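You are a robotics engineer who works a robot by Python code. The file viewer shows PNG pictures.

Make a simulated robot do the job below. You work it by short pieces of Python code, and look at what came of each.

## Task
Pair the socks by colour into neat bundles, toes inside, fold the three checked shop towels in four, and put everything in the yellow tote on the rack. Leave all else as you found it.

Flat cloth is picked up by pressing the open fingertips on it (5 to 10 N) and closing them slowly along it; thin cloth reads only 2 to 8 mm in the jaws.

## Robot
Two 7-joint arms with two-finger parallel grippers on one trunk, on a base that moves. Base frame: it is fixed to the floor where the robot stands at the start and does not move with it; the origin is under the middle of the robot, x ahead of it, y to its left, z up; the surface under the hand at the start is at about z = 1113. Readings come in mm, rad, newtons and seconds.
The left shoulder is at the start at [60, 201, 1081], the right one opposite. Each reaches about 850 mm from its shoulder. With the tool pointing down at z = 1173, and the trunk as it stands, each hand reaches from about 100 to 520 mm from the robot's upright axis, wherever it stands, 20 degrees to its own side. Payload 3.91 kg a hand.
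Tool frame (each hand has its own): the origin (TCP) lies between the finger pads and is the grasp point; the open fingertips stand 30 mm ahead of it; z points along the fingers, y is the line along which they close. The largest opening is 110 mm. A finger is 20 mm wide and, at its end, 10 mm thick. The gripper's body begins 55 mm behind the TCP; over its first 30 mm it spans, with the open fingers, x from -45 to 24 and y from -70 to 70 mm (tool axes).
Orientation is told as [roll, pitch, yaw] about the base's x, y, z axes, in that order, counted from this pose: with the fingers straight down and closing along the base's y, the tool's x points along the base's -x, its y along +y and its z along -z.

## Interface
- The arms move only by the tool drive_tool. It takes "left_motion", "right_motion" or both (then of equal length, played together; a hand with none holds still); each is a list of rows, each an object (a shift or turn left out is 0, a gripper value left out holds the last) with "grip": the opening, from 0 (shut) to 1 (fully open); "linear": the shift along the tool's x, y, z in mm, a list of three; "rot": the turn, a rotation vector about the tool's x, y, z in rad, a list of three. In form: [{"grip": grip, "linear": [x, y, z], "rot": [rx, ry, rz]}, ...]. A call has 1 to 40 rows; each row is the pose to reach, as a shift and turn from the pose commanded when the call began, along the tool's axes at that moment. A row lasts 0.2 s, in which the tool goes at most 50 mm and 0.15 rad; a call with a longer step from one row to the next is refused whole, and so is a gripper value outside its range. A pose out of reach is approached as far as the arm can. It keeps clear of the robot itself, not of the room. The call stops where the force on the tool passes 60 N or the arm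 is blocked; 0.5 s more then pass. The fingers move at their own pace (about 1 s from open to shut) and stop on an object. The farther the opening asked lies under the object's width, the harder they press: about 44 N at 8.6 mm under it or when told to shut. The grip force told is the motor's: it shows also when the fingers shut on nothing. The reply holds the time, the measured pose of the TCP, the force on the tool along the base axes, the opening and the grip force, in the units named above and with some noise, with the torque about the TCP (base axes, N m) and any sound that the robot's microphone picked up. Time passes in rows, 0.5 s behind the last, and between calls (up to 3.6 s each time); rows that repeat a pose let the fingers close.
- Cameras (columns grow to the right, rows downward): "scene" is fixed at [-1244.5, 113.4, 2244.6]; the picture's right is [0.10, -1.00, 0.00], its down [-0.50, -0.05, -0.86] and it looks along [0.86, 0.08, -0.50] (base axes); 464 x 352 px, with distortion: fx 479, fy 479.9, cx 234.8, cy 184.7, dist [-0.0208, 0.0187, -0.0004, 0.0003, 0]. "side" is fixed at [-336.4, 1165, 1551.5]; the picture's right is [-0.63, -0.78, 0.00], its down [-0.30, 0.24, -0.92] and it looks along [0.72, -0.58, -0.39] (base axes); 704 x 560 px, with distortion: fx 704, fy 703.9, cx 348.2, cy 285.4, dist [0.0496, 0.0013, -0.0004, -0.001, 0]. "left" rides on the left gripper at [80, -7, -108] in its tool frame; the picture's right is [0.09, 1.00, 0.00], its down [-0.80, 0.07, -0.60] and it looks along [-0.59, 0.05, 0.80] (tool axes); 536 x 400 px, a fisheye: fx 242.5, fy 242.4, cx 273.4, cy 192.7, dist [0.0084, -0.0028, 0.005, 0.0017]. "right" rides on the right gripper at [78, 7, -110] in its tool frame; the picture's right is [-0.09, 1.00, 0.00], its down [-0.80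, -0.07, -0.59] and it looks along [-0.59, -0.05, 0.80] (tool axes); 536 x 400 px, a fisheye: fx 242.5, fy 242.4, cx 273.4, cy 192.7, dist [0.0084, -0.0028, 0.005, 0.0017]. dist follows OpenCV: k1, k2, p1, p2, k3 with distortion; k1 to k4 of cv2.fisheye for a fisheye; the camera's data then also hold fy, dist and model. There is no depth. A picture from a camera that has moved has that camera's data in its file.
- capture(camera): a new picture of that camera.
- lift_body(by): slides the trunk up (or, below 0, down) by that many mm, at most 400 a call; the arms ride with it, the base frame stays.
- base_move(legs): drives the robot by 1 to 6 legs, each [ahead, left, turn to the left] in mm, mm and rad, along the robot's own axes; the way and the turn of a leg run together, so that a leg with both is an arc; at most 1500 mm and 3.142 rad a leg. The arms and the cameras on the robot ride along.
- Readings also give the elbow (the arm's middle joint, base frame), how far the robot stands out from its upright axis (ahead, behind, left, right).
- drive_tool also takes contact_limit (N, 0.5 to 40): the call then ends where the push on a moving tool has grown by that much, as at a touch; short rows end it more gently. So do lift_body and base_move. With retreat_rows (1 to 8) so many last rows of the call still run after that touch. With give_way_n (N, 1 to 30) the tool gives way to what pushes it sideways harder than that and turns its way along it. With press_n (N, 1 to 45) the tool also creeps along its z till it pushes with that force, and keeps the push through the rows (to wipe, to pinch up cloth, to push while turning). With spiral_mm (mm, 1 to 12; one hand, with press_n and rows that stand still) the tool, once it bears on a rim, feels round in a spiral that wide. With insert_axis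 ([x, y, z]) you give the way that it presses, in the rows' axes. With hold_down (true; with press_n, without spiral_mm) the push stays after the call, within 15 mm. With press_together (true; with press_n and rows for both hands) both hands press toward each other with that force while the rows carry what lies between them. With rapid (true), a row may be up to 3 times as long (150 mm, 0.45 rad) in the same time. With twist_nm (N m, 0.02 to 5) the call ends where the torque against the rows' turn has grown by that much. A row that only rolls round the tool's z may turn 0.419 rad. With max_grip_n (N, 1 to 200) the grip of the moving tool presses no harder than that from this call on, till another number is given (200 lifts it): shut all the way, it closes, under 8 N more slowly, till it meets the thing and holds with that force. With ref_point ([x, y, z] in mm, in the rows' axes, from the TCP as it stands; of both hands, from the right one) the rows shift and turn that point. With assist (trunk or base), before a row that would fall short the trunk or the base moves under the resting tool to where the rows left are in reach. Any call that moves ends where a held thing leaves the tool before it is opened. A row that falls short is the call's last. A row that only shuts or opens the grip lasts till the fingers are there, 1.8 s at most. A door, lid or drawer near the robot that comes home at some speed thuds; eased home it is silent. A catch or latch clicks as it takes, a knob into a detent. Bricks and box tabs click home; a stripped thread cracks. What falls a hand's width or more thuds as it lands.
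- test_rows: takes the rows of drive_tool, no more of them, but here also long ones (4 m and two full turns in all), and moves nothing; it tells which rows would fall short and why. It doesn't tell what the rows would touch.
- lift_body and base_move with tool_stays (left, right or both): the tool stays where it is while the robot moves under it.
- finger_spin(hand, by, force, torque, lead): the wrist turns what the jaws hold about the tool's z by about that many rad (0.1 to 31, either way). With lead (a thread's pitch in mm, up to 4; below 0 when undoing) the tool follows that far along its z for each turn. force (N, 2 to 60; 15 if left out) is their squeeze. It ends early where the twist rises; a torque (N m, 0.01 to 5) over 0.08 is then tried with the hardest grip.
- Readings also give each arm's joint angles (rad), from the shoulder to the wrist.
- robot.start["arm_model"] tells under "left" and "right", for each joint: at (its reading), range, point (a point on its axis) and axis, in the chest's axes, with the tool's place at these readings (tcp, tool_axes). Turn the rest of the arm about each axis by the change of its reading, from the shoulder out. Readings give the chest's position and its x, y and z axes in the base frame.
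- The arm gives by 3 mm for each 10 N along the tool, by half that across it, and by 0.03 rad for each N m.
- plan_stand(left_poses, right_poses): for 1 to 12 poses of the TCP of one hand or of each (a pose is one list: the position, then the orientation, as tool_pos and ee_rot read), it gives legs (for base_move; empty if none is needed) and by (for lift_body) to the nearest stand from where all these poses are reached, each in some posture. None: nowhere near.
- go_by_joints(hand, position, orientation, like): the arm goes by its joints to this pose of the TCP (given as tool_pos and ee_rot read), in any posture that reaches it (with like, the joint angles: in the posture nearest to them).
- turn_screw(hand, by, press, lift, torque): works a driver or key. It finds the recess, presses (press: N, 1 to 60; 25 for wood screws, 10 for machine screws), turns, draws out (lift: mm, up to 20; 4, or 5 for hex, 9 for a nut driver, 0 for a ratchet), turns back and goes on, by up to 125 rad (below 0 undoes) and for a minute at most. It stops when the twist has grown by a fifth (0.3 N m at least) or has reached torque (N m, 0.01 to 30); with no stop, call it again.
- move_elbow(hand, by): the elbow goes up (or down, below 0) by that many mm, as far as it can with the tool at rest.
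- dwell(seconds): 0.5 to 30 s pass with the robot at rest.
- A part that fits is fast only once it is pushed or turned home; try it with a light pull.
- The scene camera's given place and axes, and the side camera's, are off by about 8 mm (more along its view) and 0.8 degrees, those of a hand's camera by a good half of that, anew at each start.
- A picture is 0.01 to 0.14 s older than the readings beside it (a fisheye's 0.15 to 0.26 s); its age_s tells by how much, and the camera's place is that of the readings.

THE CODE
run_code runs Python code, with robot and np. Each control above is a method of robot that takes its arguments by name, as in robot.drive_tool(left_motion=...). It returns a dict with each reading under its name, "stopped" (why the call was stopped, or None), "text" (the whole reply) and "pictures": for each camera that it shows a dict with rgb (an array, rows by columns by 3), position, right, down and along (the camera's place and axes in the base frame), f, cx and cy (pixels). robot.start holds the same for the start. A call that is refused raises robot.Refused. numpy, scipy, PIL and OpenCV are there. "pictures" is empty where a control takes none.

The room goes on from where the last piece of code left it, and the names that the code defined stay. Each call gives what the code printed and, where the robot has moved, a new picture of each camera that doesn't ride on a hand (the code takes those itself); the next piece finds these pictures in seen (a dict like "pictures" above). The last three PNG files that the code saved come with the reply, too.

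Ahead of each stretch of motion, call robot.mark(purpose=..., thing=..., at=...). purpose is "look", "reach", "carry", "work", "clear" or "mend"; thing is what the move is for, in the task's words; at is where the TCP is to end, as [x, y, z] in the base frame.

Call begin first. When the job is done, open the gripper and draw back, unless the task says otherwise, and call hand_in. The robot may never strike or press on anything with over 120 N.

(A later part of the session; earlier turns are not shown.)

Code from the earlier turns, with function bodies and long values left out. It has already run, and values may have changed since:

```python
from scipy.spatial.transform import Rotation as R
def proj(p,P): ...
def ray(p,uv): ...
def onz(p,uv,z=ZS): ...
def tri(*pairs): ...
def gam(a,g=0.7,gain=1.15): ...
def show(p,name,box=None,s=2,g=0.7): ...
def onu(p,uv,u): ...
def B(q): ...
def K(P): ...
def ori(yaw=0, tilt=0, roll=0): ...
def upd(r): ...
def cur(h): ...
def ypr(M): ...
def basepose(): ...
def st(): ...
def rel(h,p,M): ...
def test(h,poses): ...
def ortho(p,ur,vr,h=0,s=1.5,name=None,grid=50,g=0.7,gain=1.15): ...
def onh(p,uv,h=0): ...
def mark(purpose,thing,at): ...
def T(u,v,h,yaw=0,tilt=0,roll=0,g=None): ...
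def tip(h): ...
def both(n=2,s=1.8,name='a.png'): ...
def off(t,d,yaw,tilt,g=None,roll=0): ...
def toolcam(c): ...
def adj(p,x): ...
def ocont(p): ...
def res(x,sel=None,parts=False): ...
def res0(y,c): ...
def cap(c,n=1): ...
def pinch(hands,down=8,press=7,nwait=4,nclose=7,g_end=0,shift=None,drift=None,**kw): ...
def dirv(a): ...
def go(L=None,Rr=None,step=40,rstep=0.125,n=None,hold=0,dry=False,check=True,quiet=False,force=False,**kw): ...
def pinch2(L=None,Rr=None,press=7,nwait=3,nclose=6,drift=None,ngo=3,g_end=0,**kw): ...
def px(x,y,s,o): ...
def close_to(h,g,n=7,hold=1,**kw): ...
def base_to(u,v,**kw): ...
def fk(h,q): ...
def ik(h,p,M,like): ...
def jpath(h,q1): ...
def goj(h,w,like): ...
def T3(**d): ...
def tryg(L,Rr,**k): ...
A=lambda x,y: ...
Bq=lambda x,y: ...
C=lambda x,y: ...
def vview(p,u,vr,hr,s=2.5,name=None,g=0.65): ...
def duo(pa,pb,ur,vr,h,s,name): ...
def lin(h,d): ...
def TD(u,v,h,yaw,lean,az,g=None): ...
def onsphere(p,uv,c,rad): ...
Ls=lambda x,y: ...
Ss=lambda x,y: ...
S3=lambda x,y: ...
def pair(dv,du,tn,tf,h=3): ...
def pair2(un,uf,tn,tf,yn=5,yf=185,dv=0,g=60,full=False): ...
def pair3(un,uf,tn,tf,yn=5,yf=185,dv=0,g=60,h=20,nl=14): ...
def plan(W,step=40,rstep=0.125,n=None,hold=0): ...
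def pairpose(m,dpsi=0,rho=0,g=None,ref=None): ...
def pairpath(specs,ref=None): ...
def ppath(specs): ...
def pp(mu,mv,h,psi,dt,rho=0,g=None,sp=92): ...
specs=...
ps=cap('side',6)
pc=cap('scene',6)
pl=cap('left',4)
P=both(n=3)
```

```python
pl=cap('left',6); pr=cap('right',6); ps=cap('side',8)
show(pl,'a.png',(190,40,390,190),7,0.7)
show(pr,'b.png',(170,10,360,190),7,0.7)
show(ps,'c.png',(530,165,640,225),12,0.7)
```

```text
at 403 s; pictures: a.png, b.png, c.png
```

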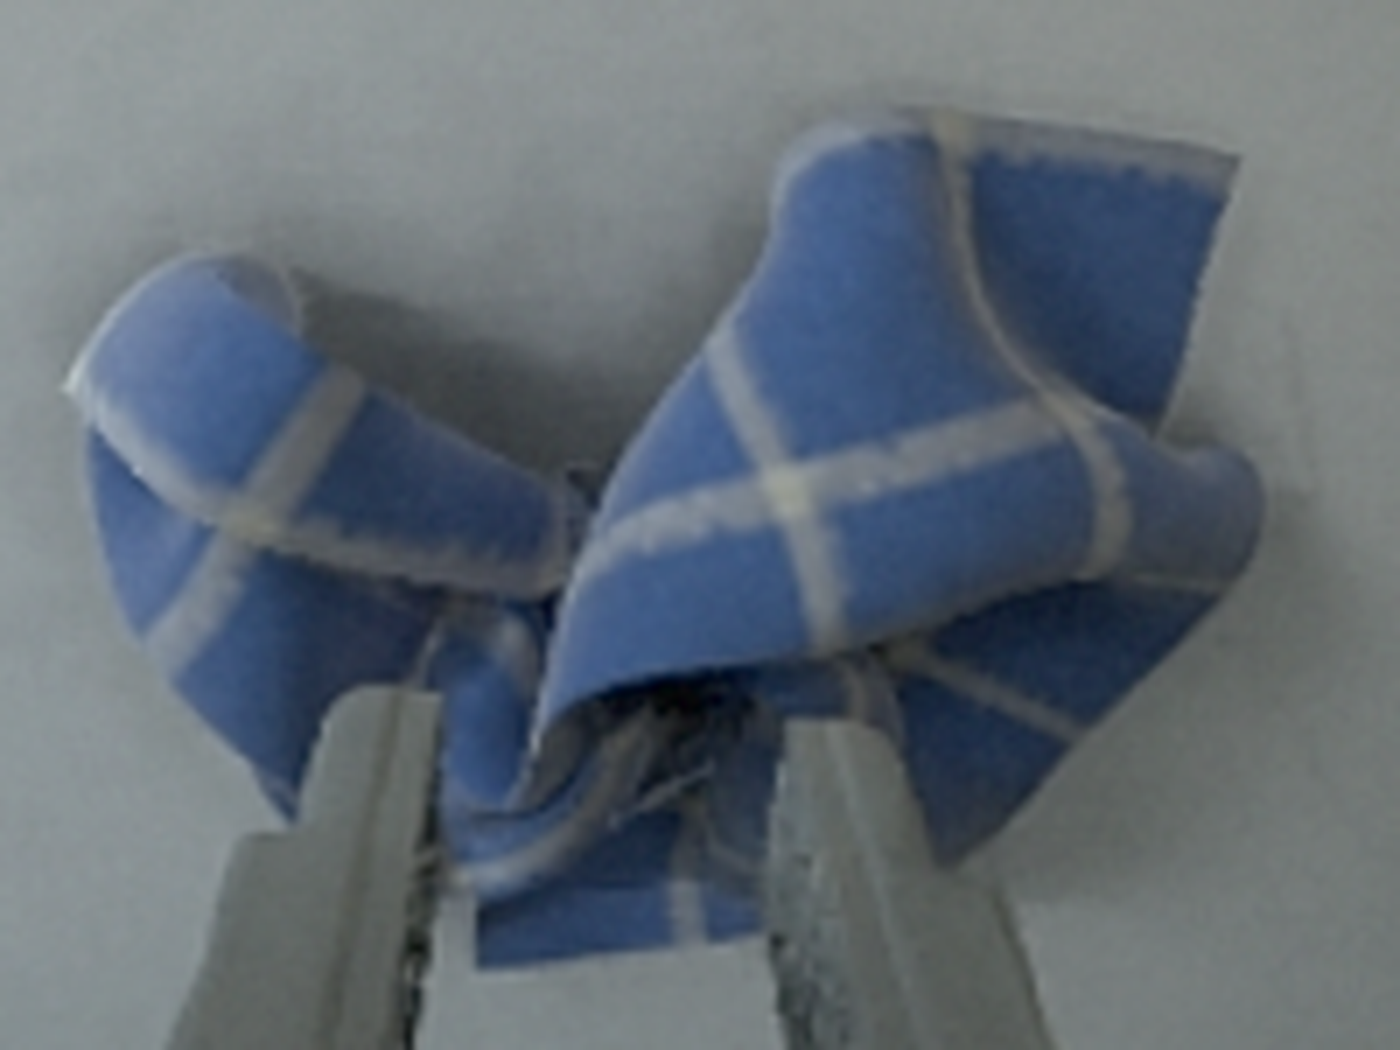

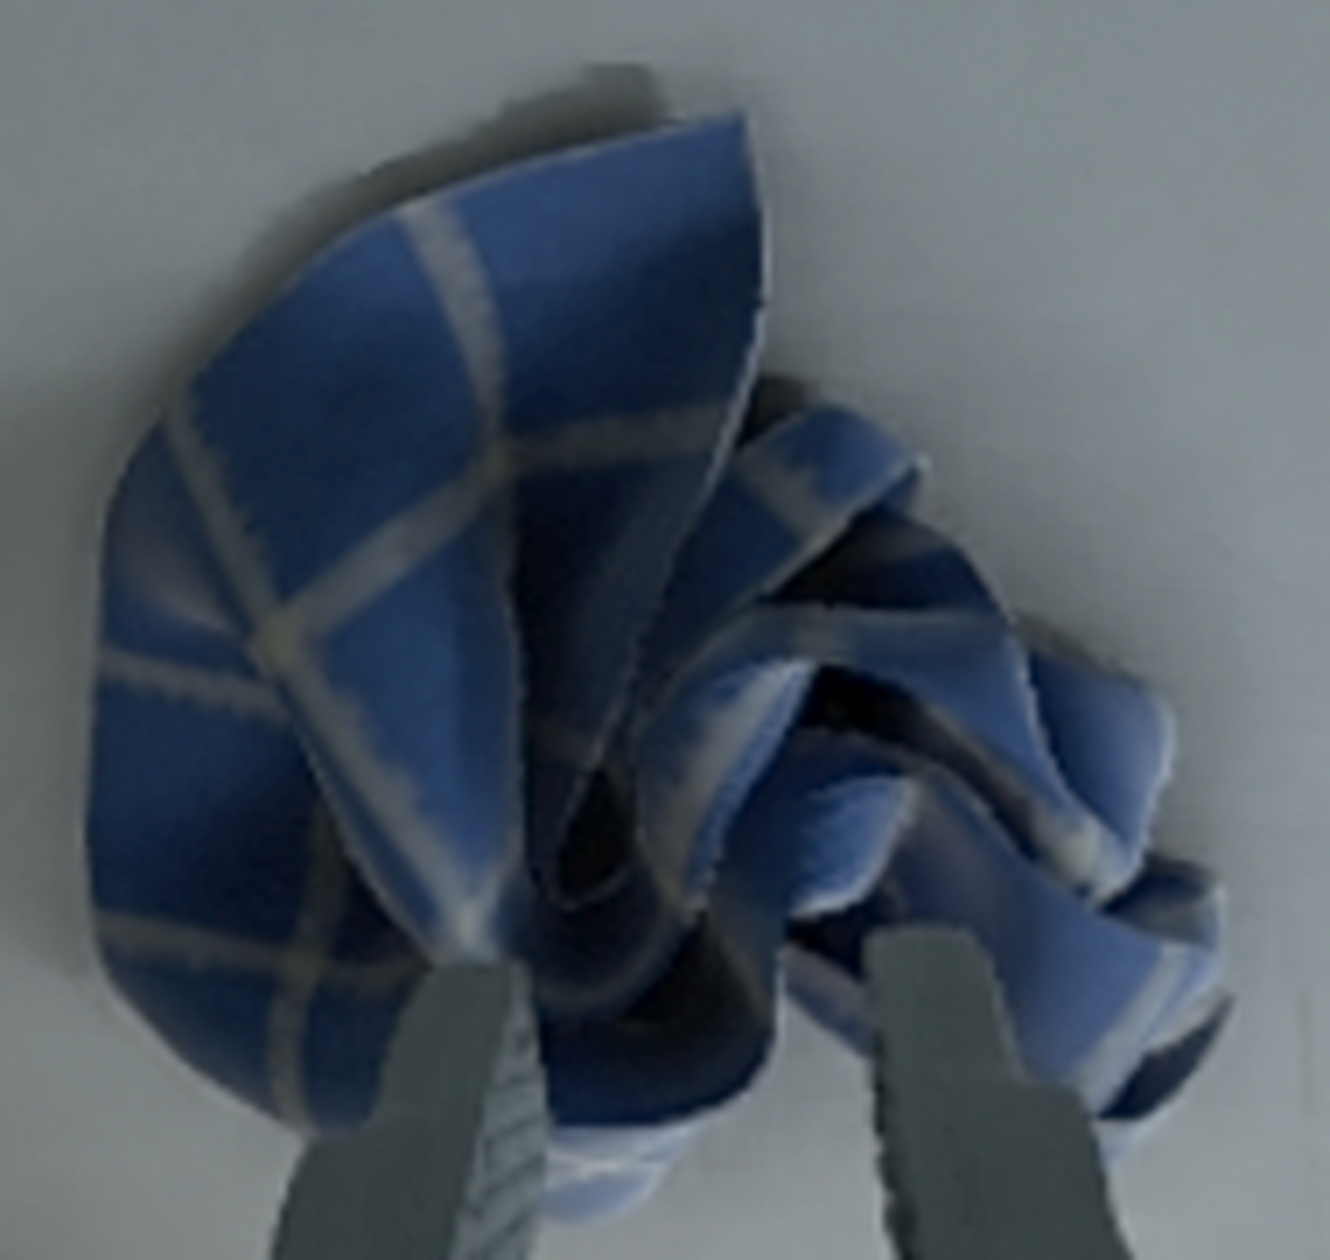

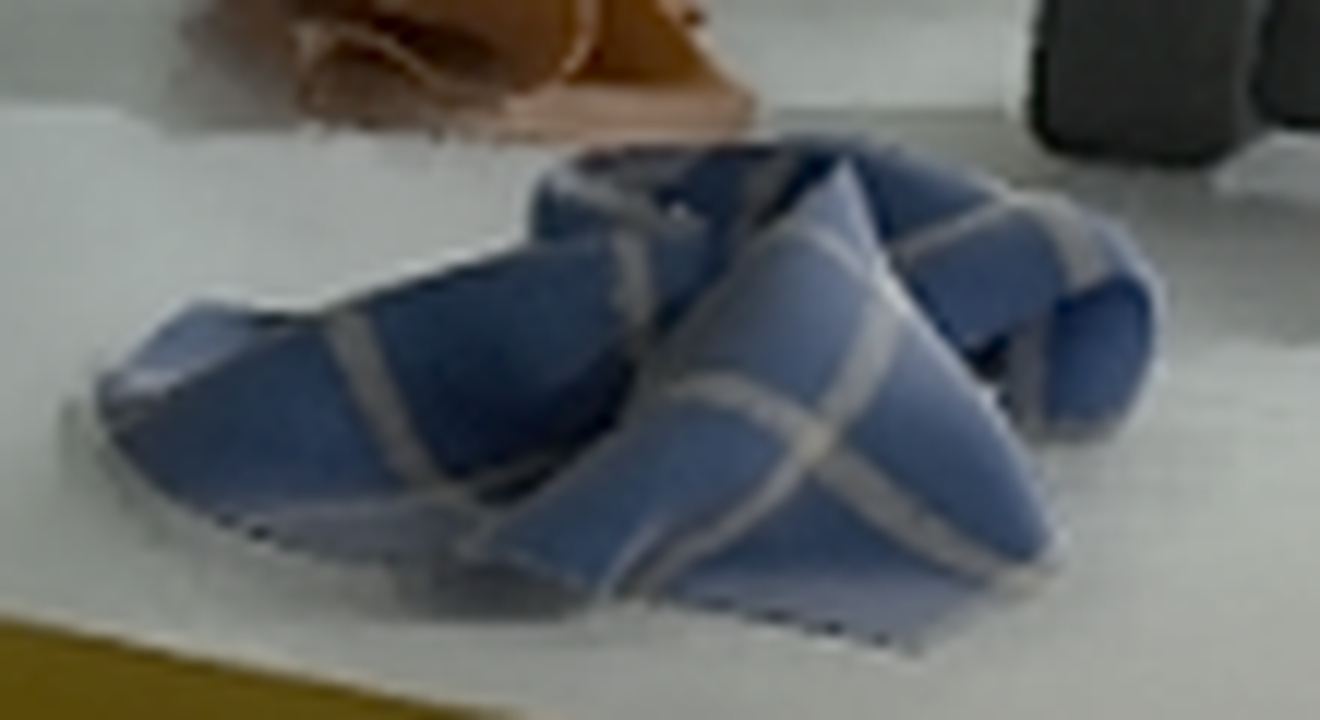

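```python
L_=lambda x,y:(pl,px(x,y,7,(190,40))); R_=lambda x,y:(pr,px(x,y,7,(170,10))); S_=lambda x,y:(ps,px(x,y,12,(530,165)))
o=T3(B=[L_(478,968),R_(745,113)],s1=[L_(690,943),R_(420,203)],s3=[L_(1085,735),R_(100,658)],s4=[L_(1235,587),R_(97,928)],A=[L_(1240,158),S_(910,655)],
 s4s=[L_(1235,587),S_(470,545)],x11=[L_(1050,408),S_(815,445)],x21=[L_(787,492),S_(885,280)],e1=[L_(950,115),S_(1045,580)],x12=[L_(1100,570),S_(660,390)],r1=[L_(690,800),R_(497,460)])
for nm,c in (('A',L_(1240,158)),('e1',L_(950,115)),('hem',L_(1160,435)),('s3',L_(1085,735)),('s3r',R_(100,658))):
    print(nm,np.round(onh(*c,h=1),1))
```

```text
B [ 583. -328.    8.] [0.7 0.7]
s1 [ 579. -283.    5.] [0. 0.]
s3 [ 520. -210.    2.] [0.4 0.4]
s4 [ 474. -195.   10.] [0.3 0.3]
A [ 398. -213.    1.] [0.8 0.8]
s4s [ 472. -196.   12.] [0.5 0.5]
x11 [ 430. -243.   26.] [0.7 0.7]
x21 [ 435. -283.   46.] [2.3 2.3]
e1 [ 394. -259.    5.] [0.2 0.2]
x12 [ 455. -231.   34.] [1.1 1.1]
r1 [ 538. -285.    3.] [0.7 0.7]
A [[ 397.3 -212.7    1. ]]
e1 [[ 395.6 -258.     1. ]]
hem [[ 449.6 -213.     1. ]]
s3 [[ 520.5 -209.4    1. ]]
s3r [[ 519.5 -210.2    1. ]]
at 403 s; pictures: none, as the robot has not moved
```

```python
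for nm,c in (('toolhead',(pl,px(175,270,1.8,(0,0)))),('toolfoot',(pl,px(122,115,1.8,(0,0)))),('headR',(pr,px(1822-965,210,1.8,(0,0)))),('rag',(pr,px(1790-965,90,1.8,(0,0))))):
    print(nm,np.round(onh(*c,h=20)),np.round(onh(*c,h=55)))
Lh=[T(410,-262,95,20,10,0,36),T(418,-234,55,45,0,0,42)]
Rh=[T(560,-335,112,110,0,0,40),T(575,-322,85,44,0,0,50)]
print(tryg(Lh,Rh))
vc=-205
def rows_long(h,ws):
    p0,M0=cur(h); out=[]; prev=np.zeros(3)
    for p,M,g in ws:
        q=R.from_matrix(M0.T@M).as_rotvec()
        out.append(dict(linear=[float(x) for x in M0.T@(p-p0)],rot=[float(x) for x in q]))
    return out
Ls=Lh+[T(430,-240,5,45,0),T(400,-180,90,0,15),T(330,-130,130,-50,30),T(235,vc+95,150,-90,35),T(262,vc+95,100,-90,35),T(400,vc+95,90,-90,35),T(545,vc+95,108,-90,35),T(470,vc+95,100,-90,35,-15),T(420,vc+95,35,-90,35,-30)]
Rs=Rh+[T(560,-310,5,44,0),T(500,-320,90,60,10),T(380,-310,130,75,25),T(235,vc-95,150,90,35),T(262,vc-95,100,90,35),T(400,vc-95,90,90,35),T(545,vc-95,108,90,35),T(470,vc-95,100,90,35,15),T(420,vc-95,35,90,35,30)]
print(robot.test_rows(left_motion=rows_long('left',Ls),right_motion=rows_long('right',Rs))['text'])
print(np.round(Ls[-1][1],2),np.round(Rs[-1][1],2))
```

```text
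toolhead [[ 492. -546.   20.]] [[ 460. -508.   55.]]
toolfoot [[ 364. -520.   20.]] [[ 353. -486.   55.]]
headR [[ 483. -551.   20.]] [[ 500. -520.   55.]]
rag [[ 559. -509.   20.]] [[ 564. -485.   55.]]
OK
every row is in reach
[[-0.    0.87 -0.5 ]
 [ 0.82 -0.29 -0.5 ]
 [-0.57 -0.41 -0.71]] [[-0.   -0.87 -0.5 ]
 [-0.82 -0.29  0.5 ]
 [-0.57  0.41 -0.71]]
at 403 s; pictures: scene, side
```

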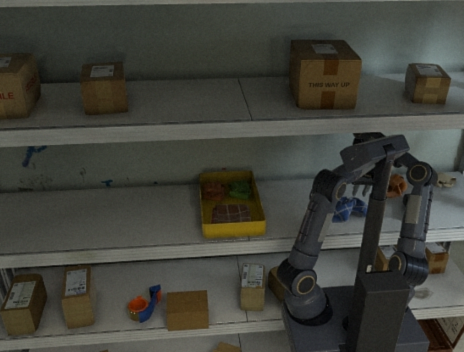

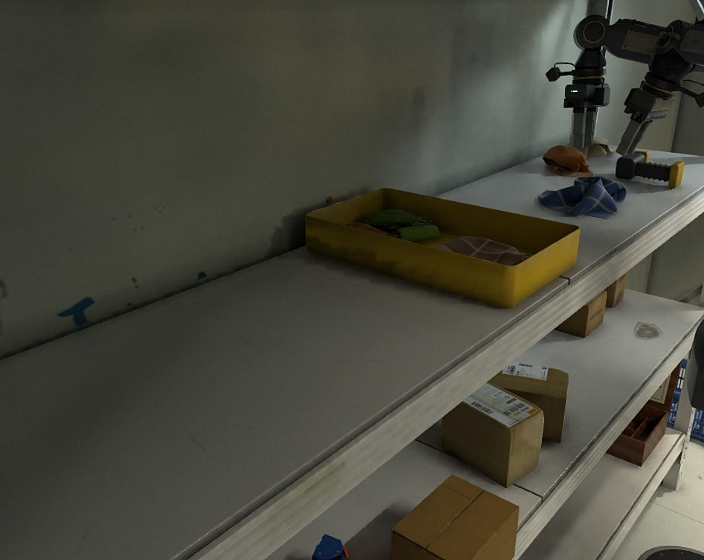

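```python
mark('reach','blue checked towel',(418,-234,35))
r=go(Lh,Rh)
P=both(n=4)
duo(P['left'],P['right'],(350,630),(-400,-150),2,3.2,'b.png')
```

```text
left tcp [ 418.3 -233.1   84.8] ytr [44.8 -0.1 -0.1] gap 42.4 gf 0.1 F [ 0.3 -0.3  0.1] elbow [156. -64. 337.] q [-1.07  0.67 -0.55  1.32  0.04  1.42  1.36]
right tcp [ 575.4 -320.6  115. ] ytr [43.9 -0.2  0.1] gap 49.9 gf 0.0 F [-0.9 -0.6  0.9] elbow [ 280. -417.  277.] q [-0.24  0.75  0.14  0.8  -0.43  1.72 -0.45]
base [-1.61500e+00 -1.85756e+02  6.00000e-03] t 408.8 trunk [-583.0, 7.0] stopped None
at 409 s; pictures: scene, side, a.png, b.png
```

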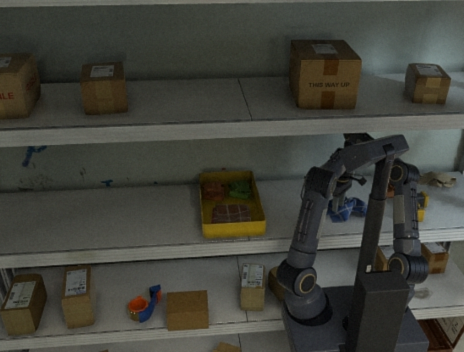

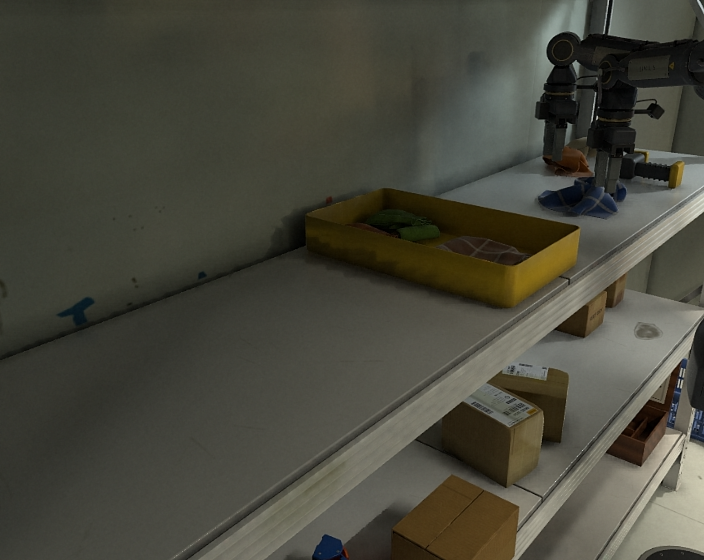

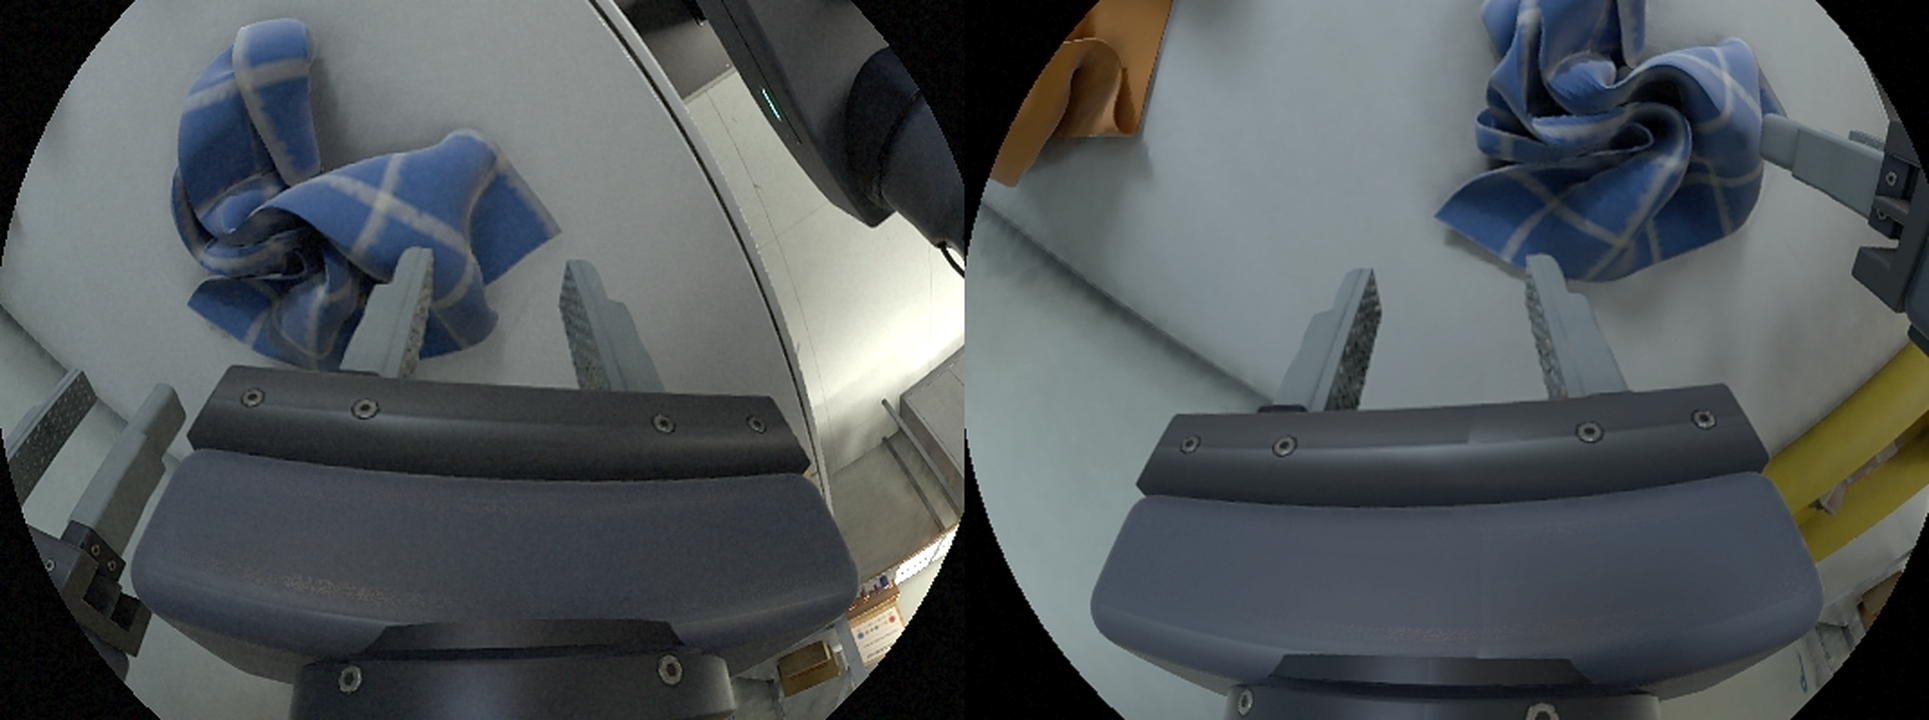

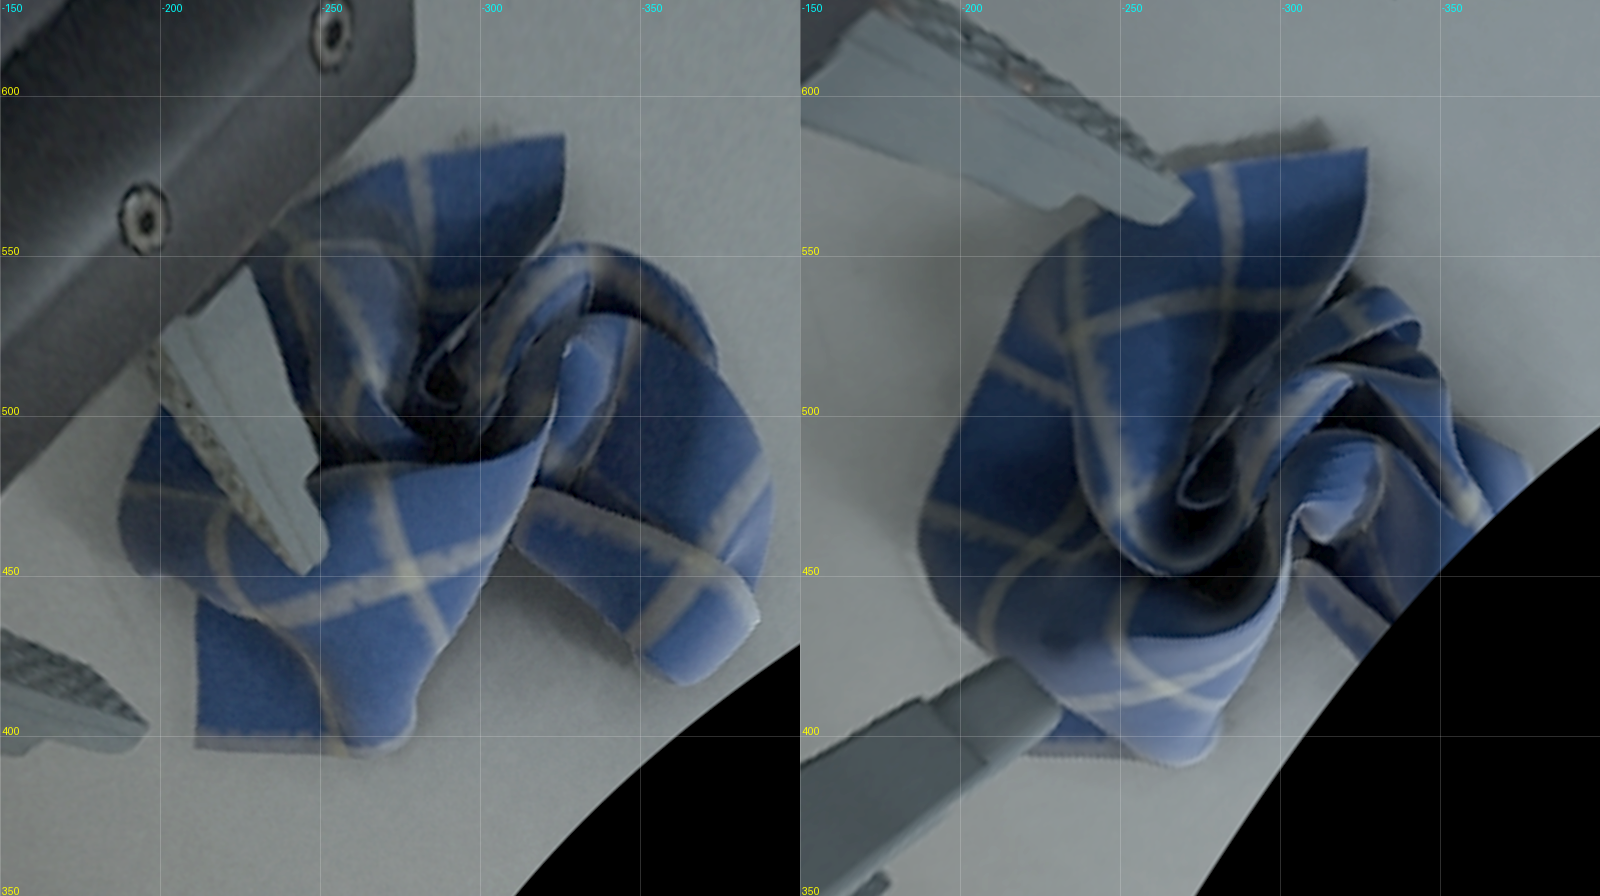

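```python
mark('reach','blue checked towel',(427,-242,30))
r=pinch2(L=T(420,-235,10,45,0,0,43),press=9,ngo=4,nwait=4,nclose=6,drift={'left':(7,-7)})
P=both(n=4)
duo(P['left'],P['right'],(350,630),(-400,-150),2,3.2,'b.png')
```

```text
left tcp [ 426.5 -241.6   30.8] ytr [45.2  0.1  0.3] gap 2.1 gf 43.0 F [-1.4  1.1  9.2] elbow [173. -82. 326.] q [-1.03  0.75 -0.53  1.39  0.06  1.28  1.35]
right tcp [ 574.8 -320.9  115.3] ytr [43.9 -0.1  0. ] gap 49.9 gf 0.0 F [-0.6 -0.6  1. ] elbow [ 279. -416.  277.] q [-0.24  0.75  0.14  0.8  -0.43  1.72 -0.45]
base [-1.61500e+00 -1.85756e+02  6.00000e-03] t 412.5 trunk [-583.0, 7.0] stopped None
tips {'left_motion': array([ 426.4, -241.4,    0.8])}
at 412 s; pictures: scene, side, a.png, b.png
```

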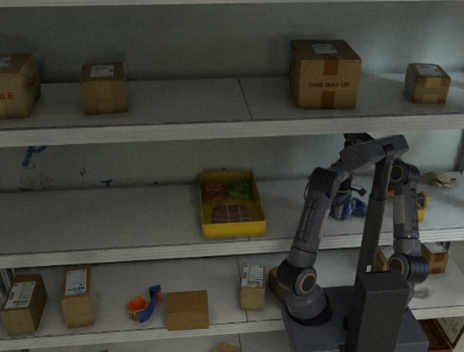

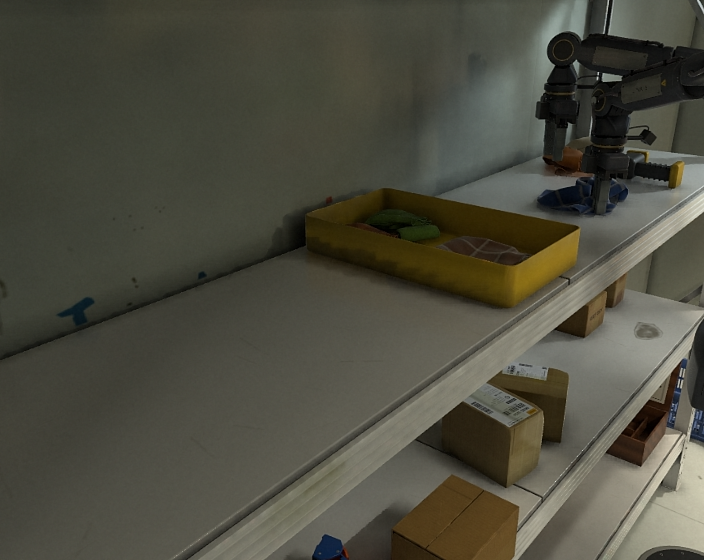

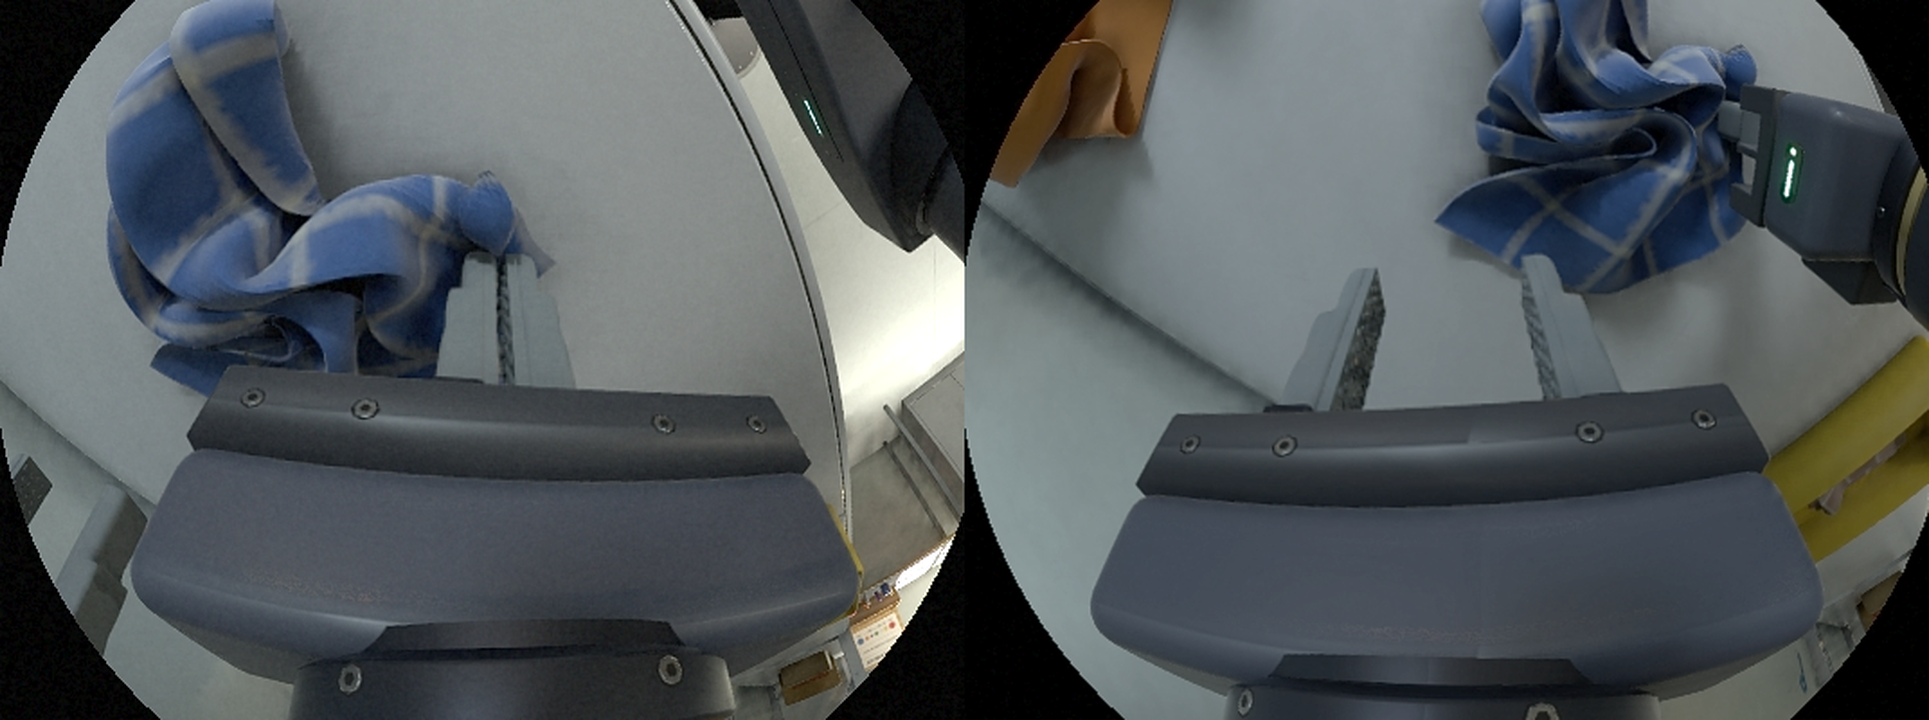

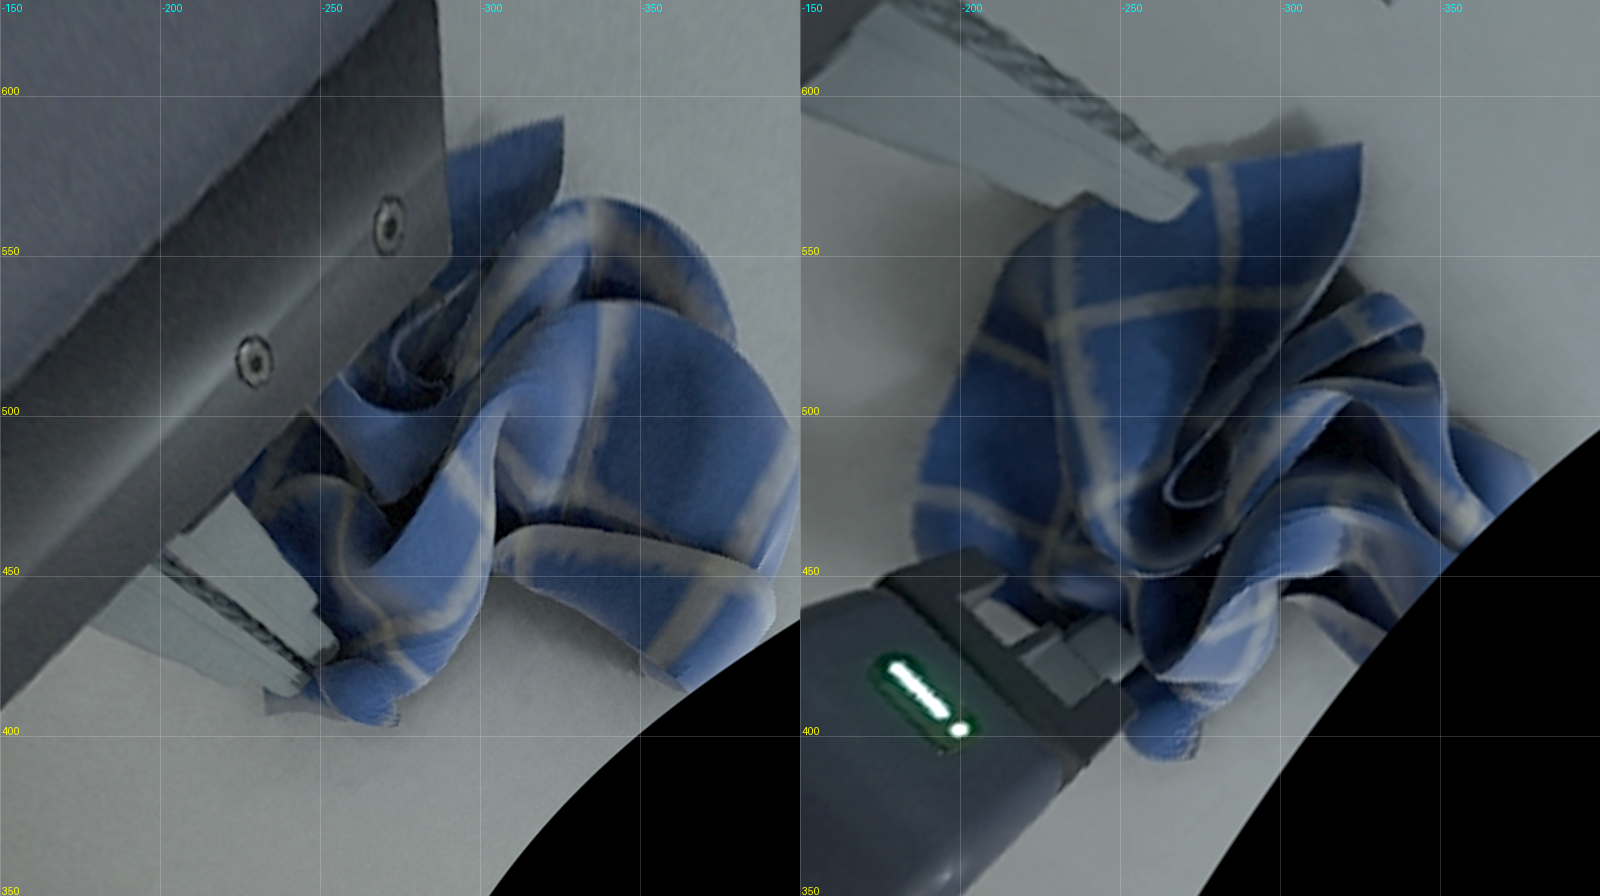

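```python
mark('reach','blue checked towel',(559,-300,30))
r=pinch2(Rr=T(559,-300,12,46,0,0,48),press=10,ngo=5,nwait=4,nclose=6)
P=both(n=4)
duo(P['left'],P['right'],(350,630),(-400,-150),2,3.2,'b.png')
```

```text
left tcp [ 426.6 -241.8   30.8] ytr [45.1  0.1  0.3] gap 2.1 gf 42.9 F [-1.1  0.9  9.6] elbow [173. -82. 326.] q [-1.03  0.75 -0.53  1.39  0.06  1.28  1.35]
right tcp [ 559.4 -300.    31.1] ytr [45.9  0.4 -0.2] gap 2.1 gf 30.7 F [ 0.3 -1.5 10. ] elbow [ 274. -426.  280.] q [-0.22  0.72  0.14  1.13 -0.43  1.42 -0.38]
base [-1.61500e+00 -1.85756e+02  6.00000e-03] t 417.0 trunk [-583.0, 7.0] stopped None
tips {'right_motion': array([ 559.6, -299.9,    1.1])}
at 417 s; pictures: scene, side, a.png, b.png
```

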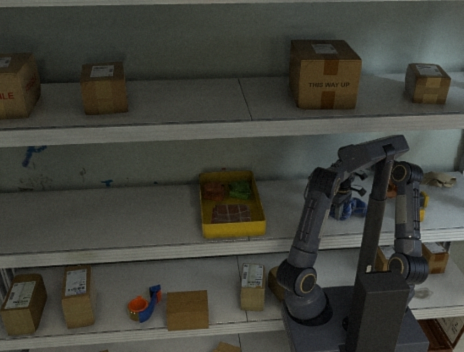

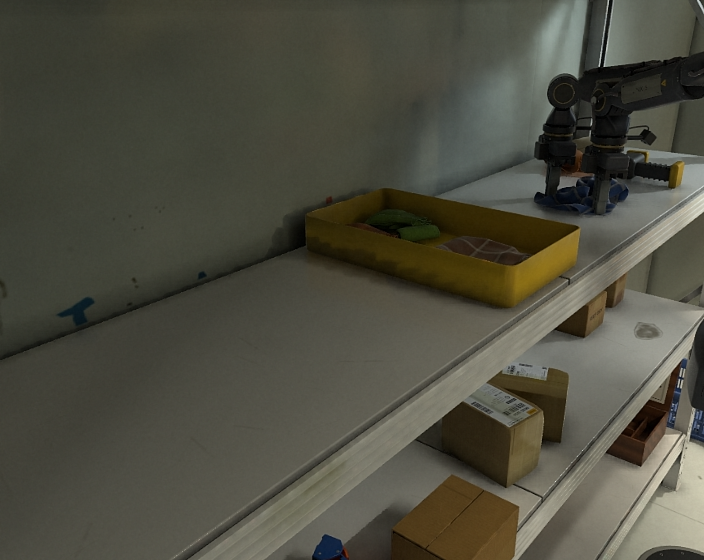

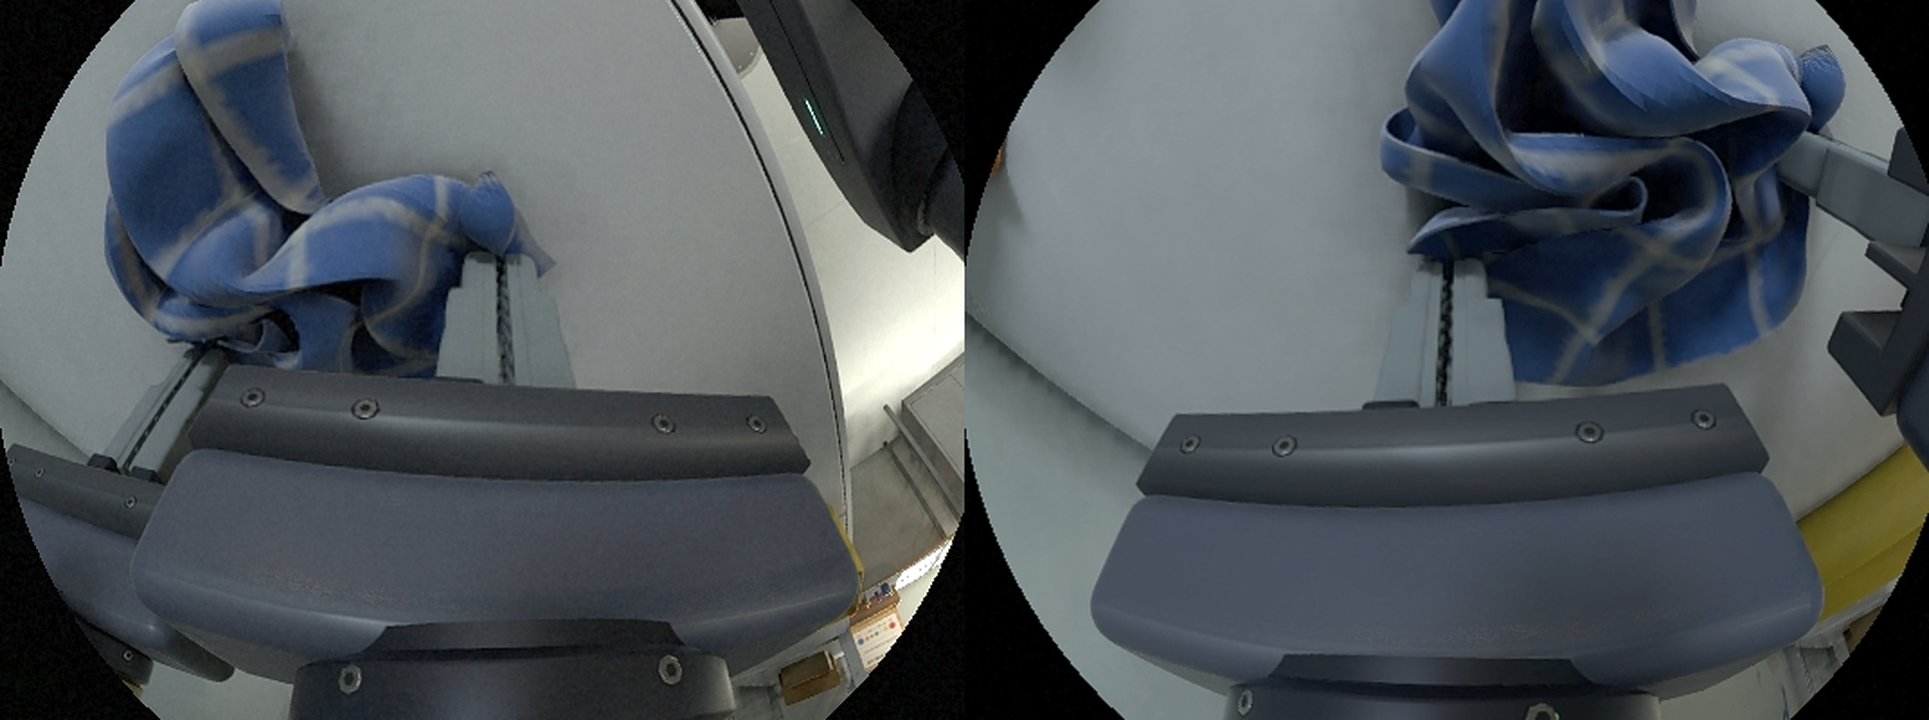

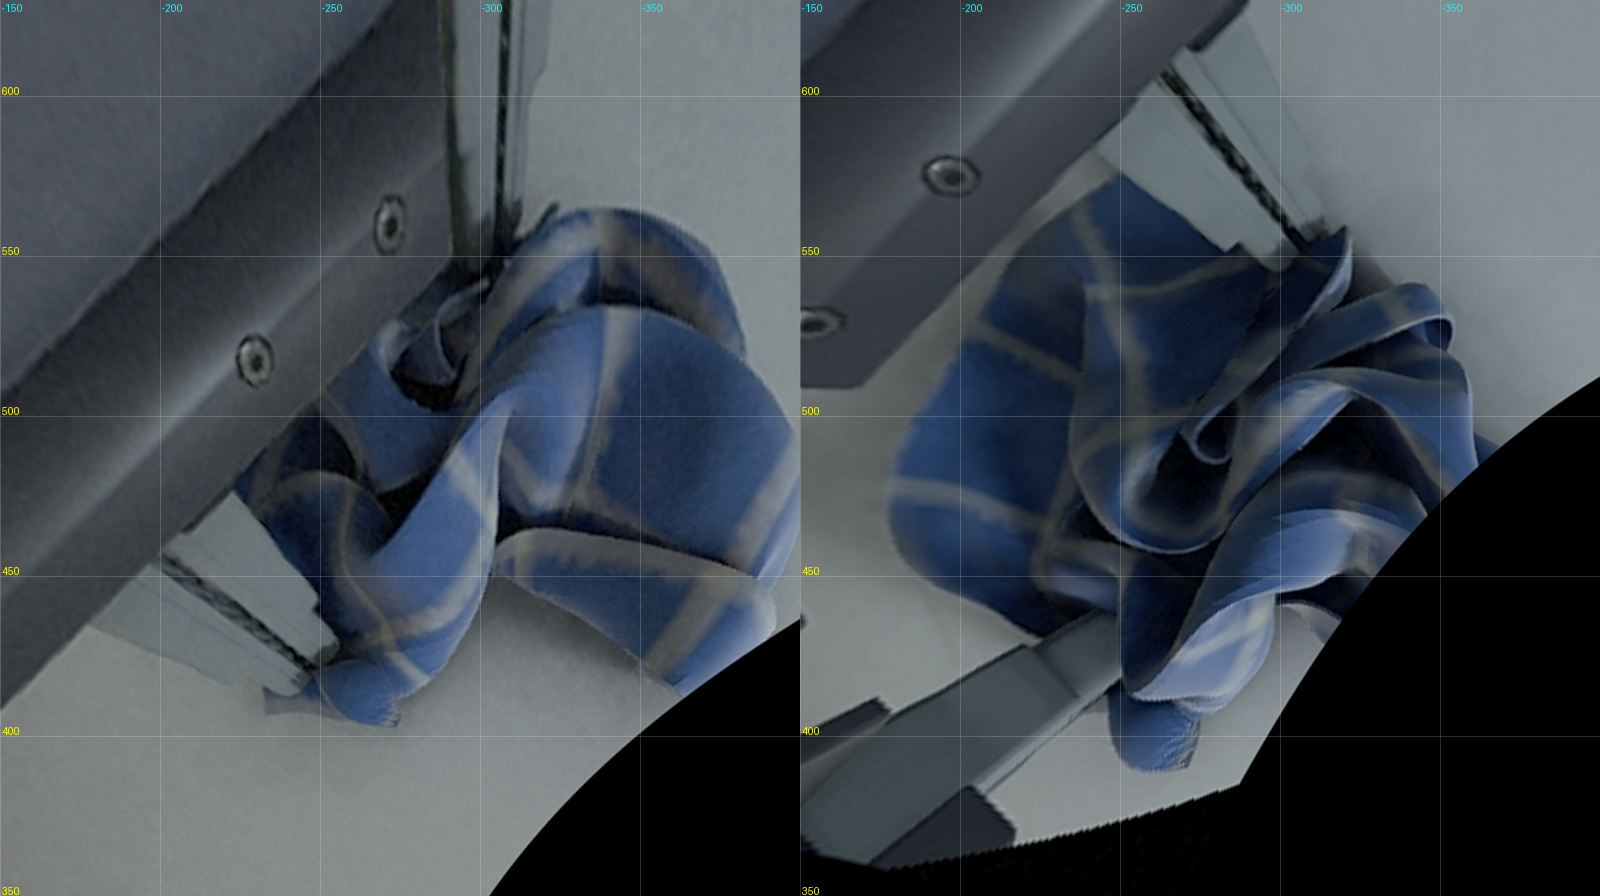

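```python
vc=-205
Lp=[T(425,-230,40,33,3),T(405,-180,105,-10,14),T(338,-138,155,-55,28),T(232,vc+85,186,-90,36)]
Rp=[T(552,-303,40,48,3),T(487,-307,105,64,14),T(372,-297,155,80,28),T(232,vc-85,186,90,36)]
print(tryg(Lp,Rp,step=30))
mark('work','blue checked towel',(232,vc,210))
r=go(Lp,Rp,step=30,hold=1)
```

```text
OK
left tcp [ 230.2 -100.7  206.7] ytr [-90.5  36.2   0.2] gap 2.1 gf 42.3 F [ 0.   0.  -0.4] elbow [ 10. 225. 289.] q [-1.17 -0.34 -0.4   1.86  0.07  1.4  -0.8 ]
right tcp [ 231.1 -307.5  208.4] ytr [89.9 35.9  0.4] gap 2.1 gf 30.1 F [-0.6 -0.6  1.4] elbow [ -68. -496.  320.] q [-0.02 -0.38  0.25  1.84  0.36  1.59 -1.29]
base [-1.61500e+00 -1.85756e+02  6.00000e-03] t 422.4 trunk [-583.0, 7.0] stopped None
at 422 s; pictures: scene, side
```

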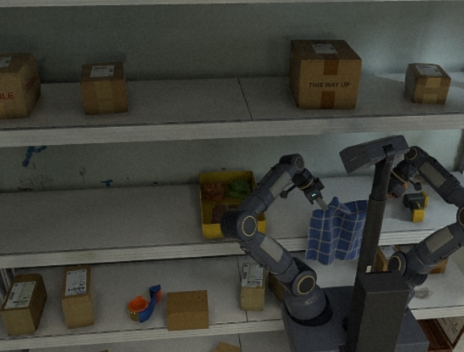

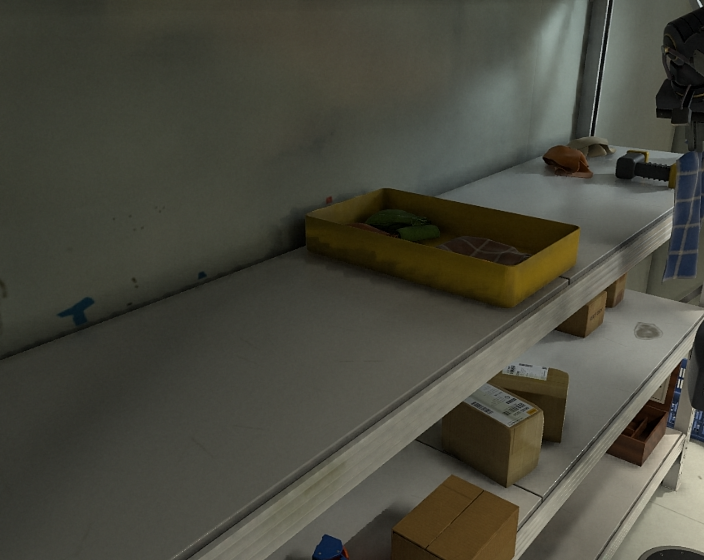

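```python
P=both(n=3)
ps=cap('side',4)
show(ps,'b.png',(560,60,704,340),4,0.6)
```

```text
at 426 s; pictures: a.png, b.png
```

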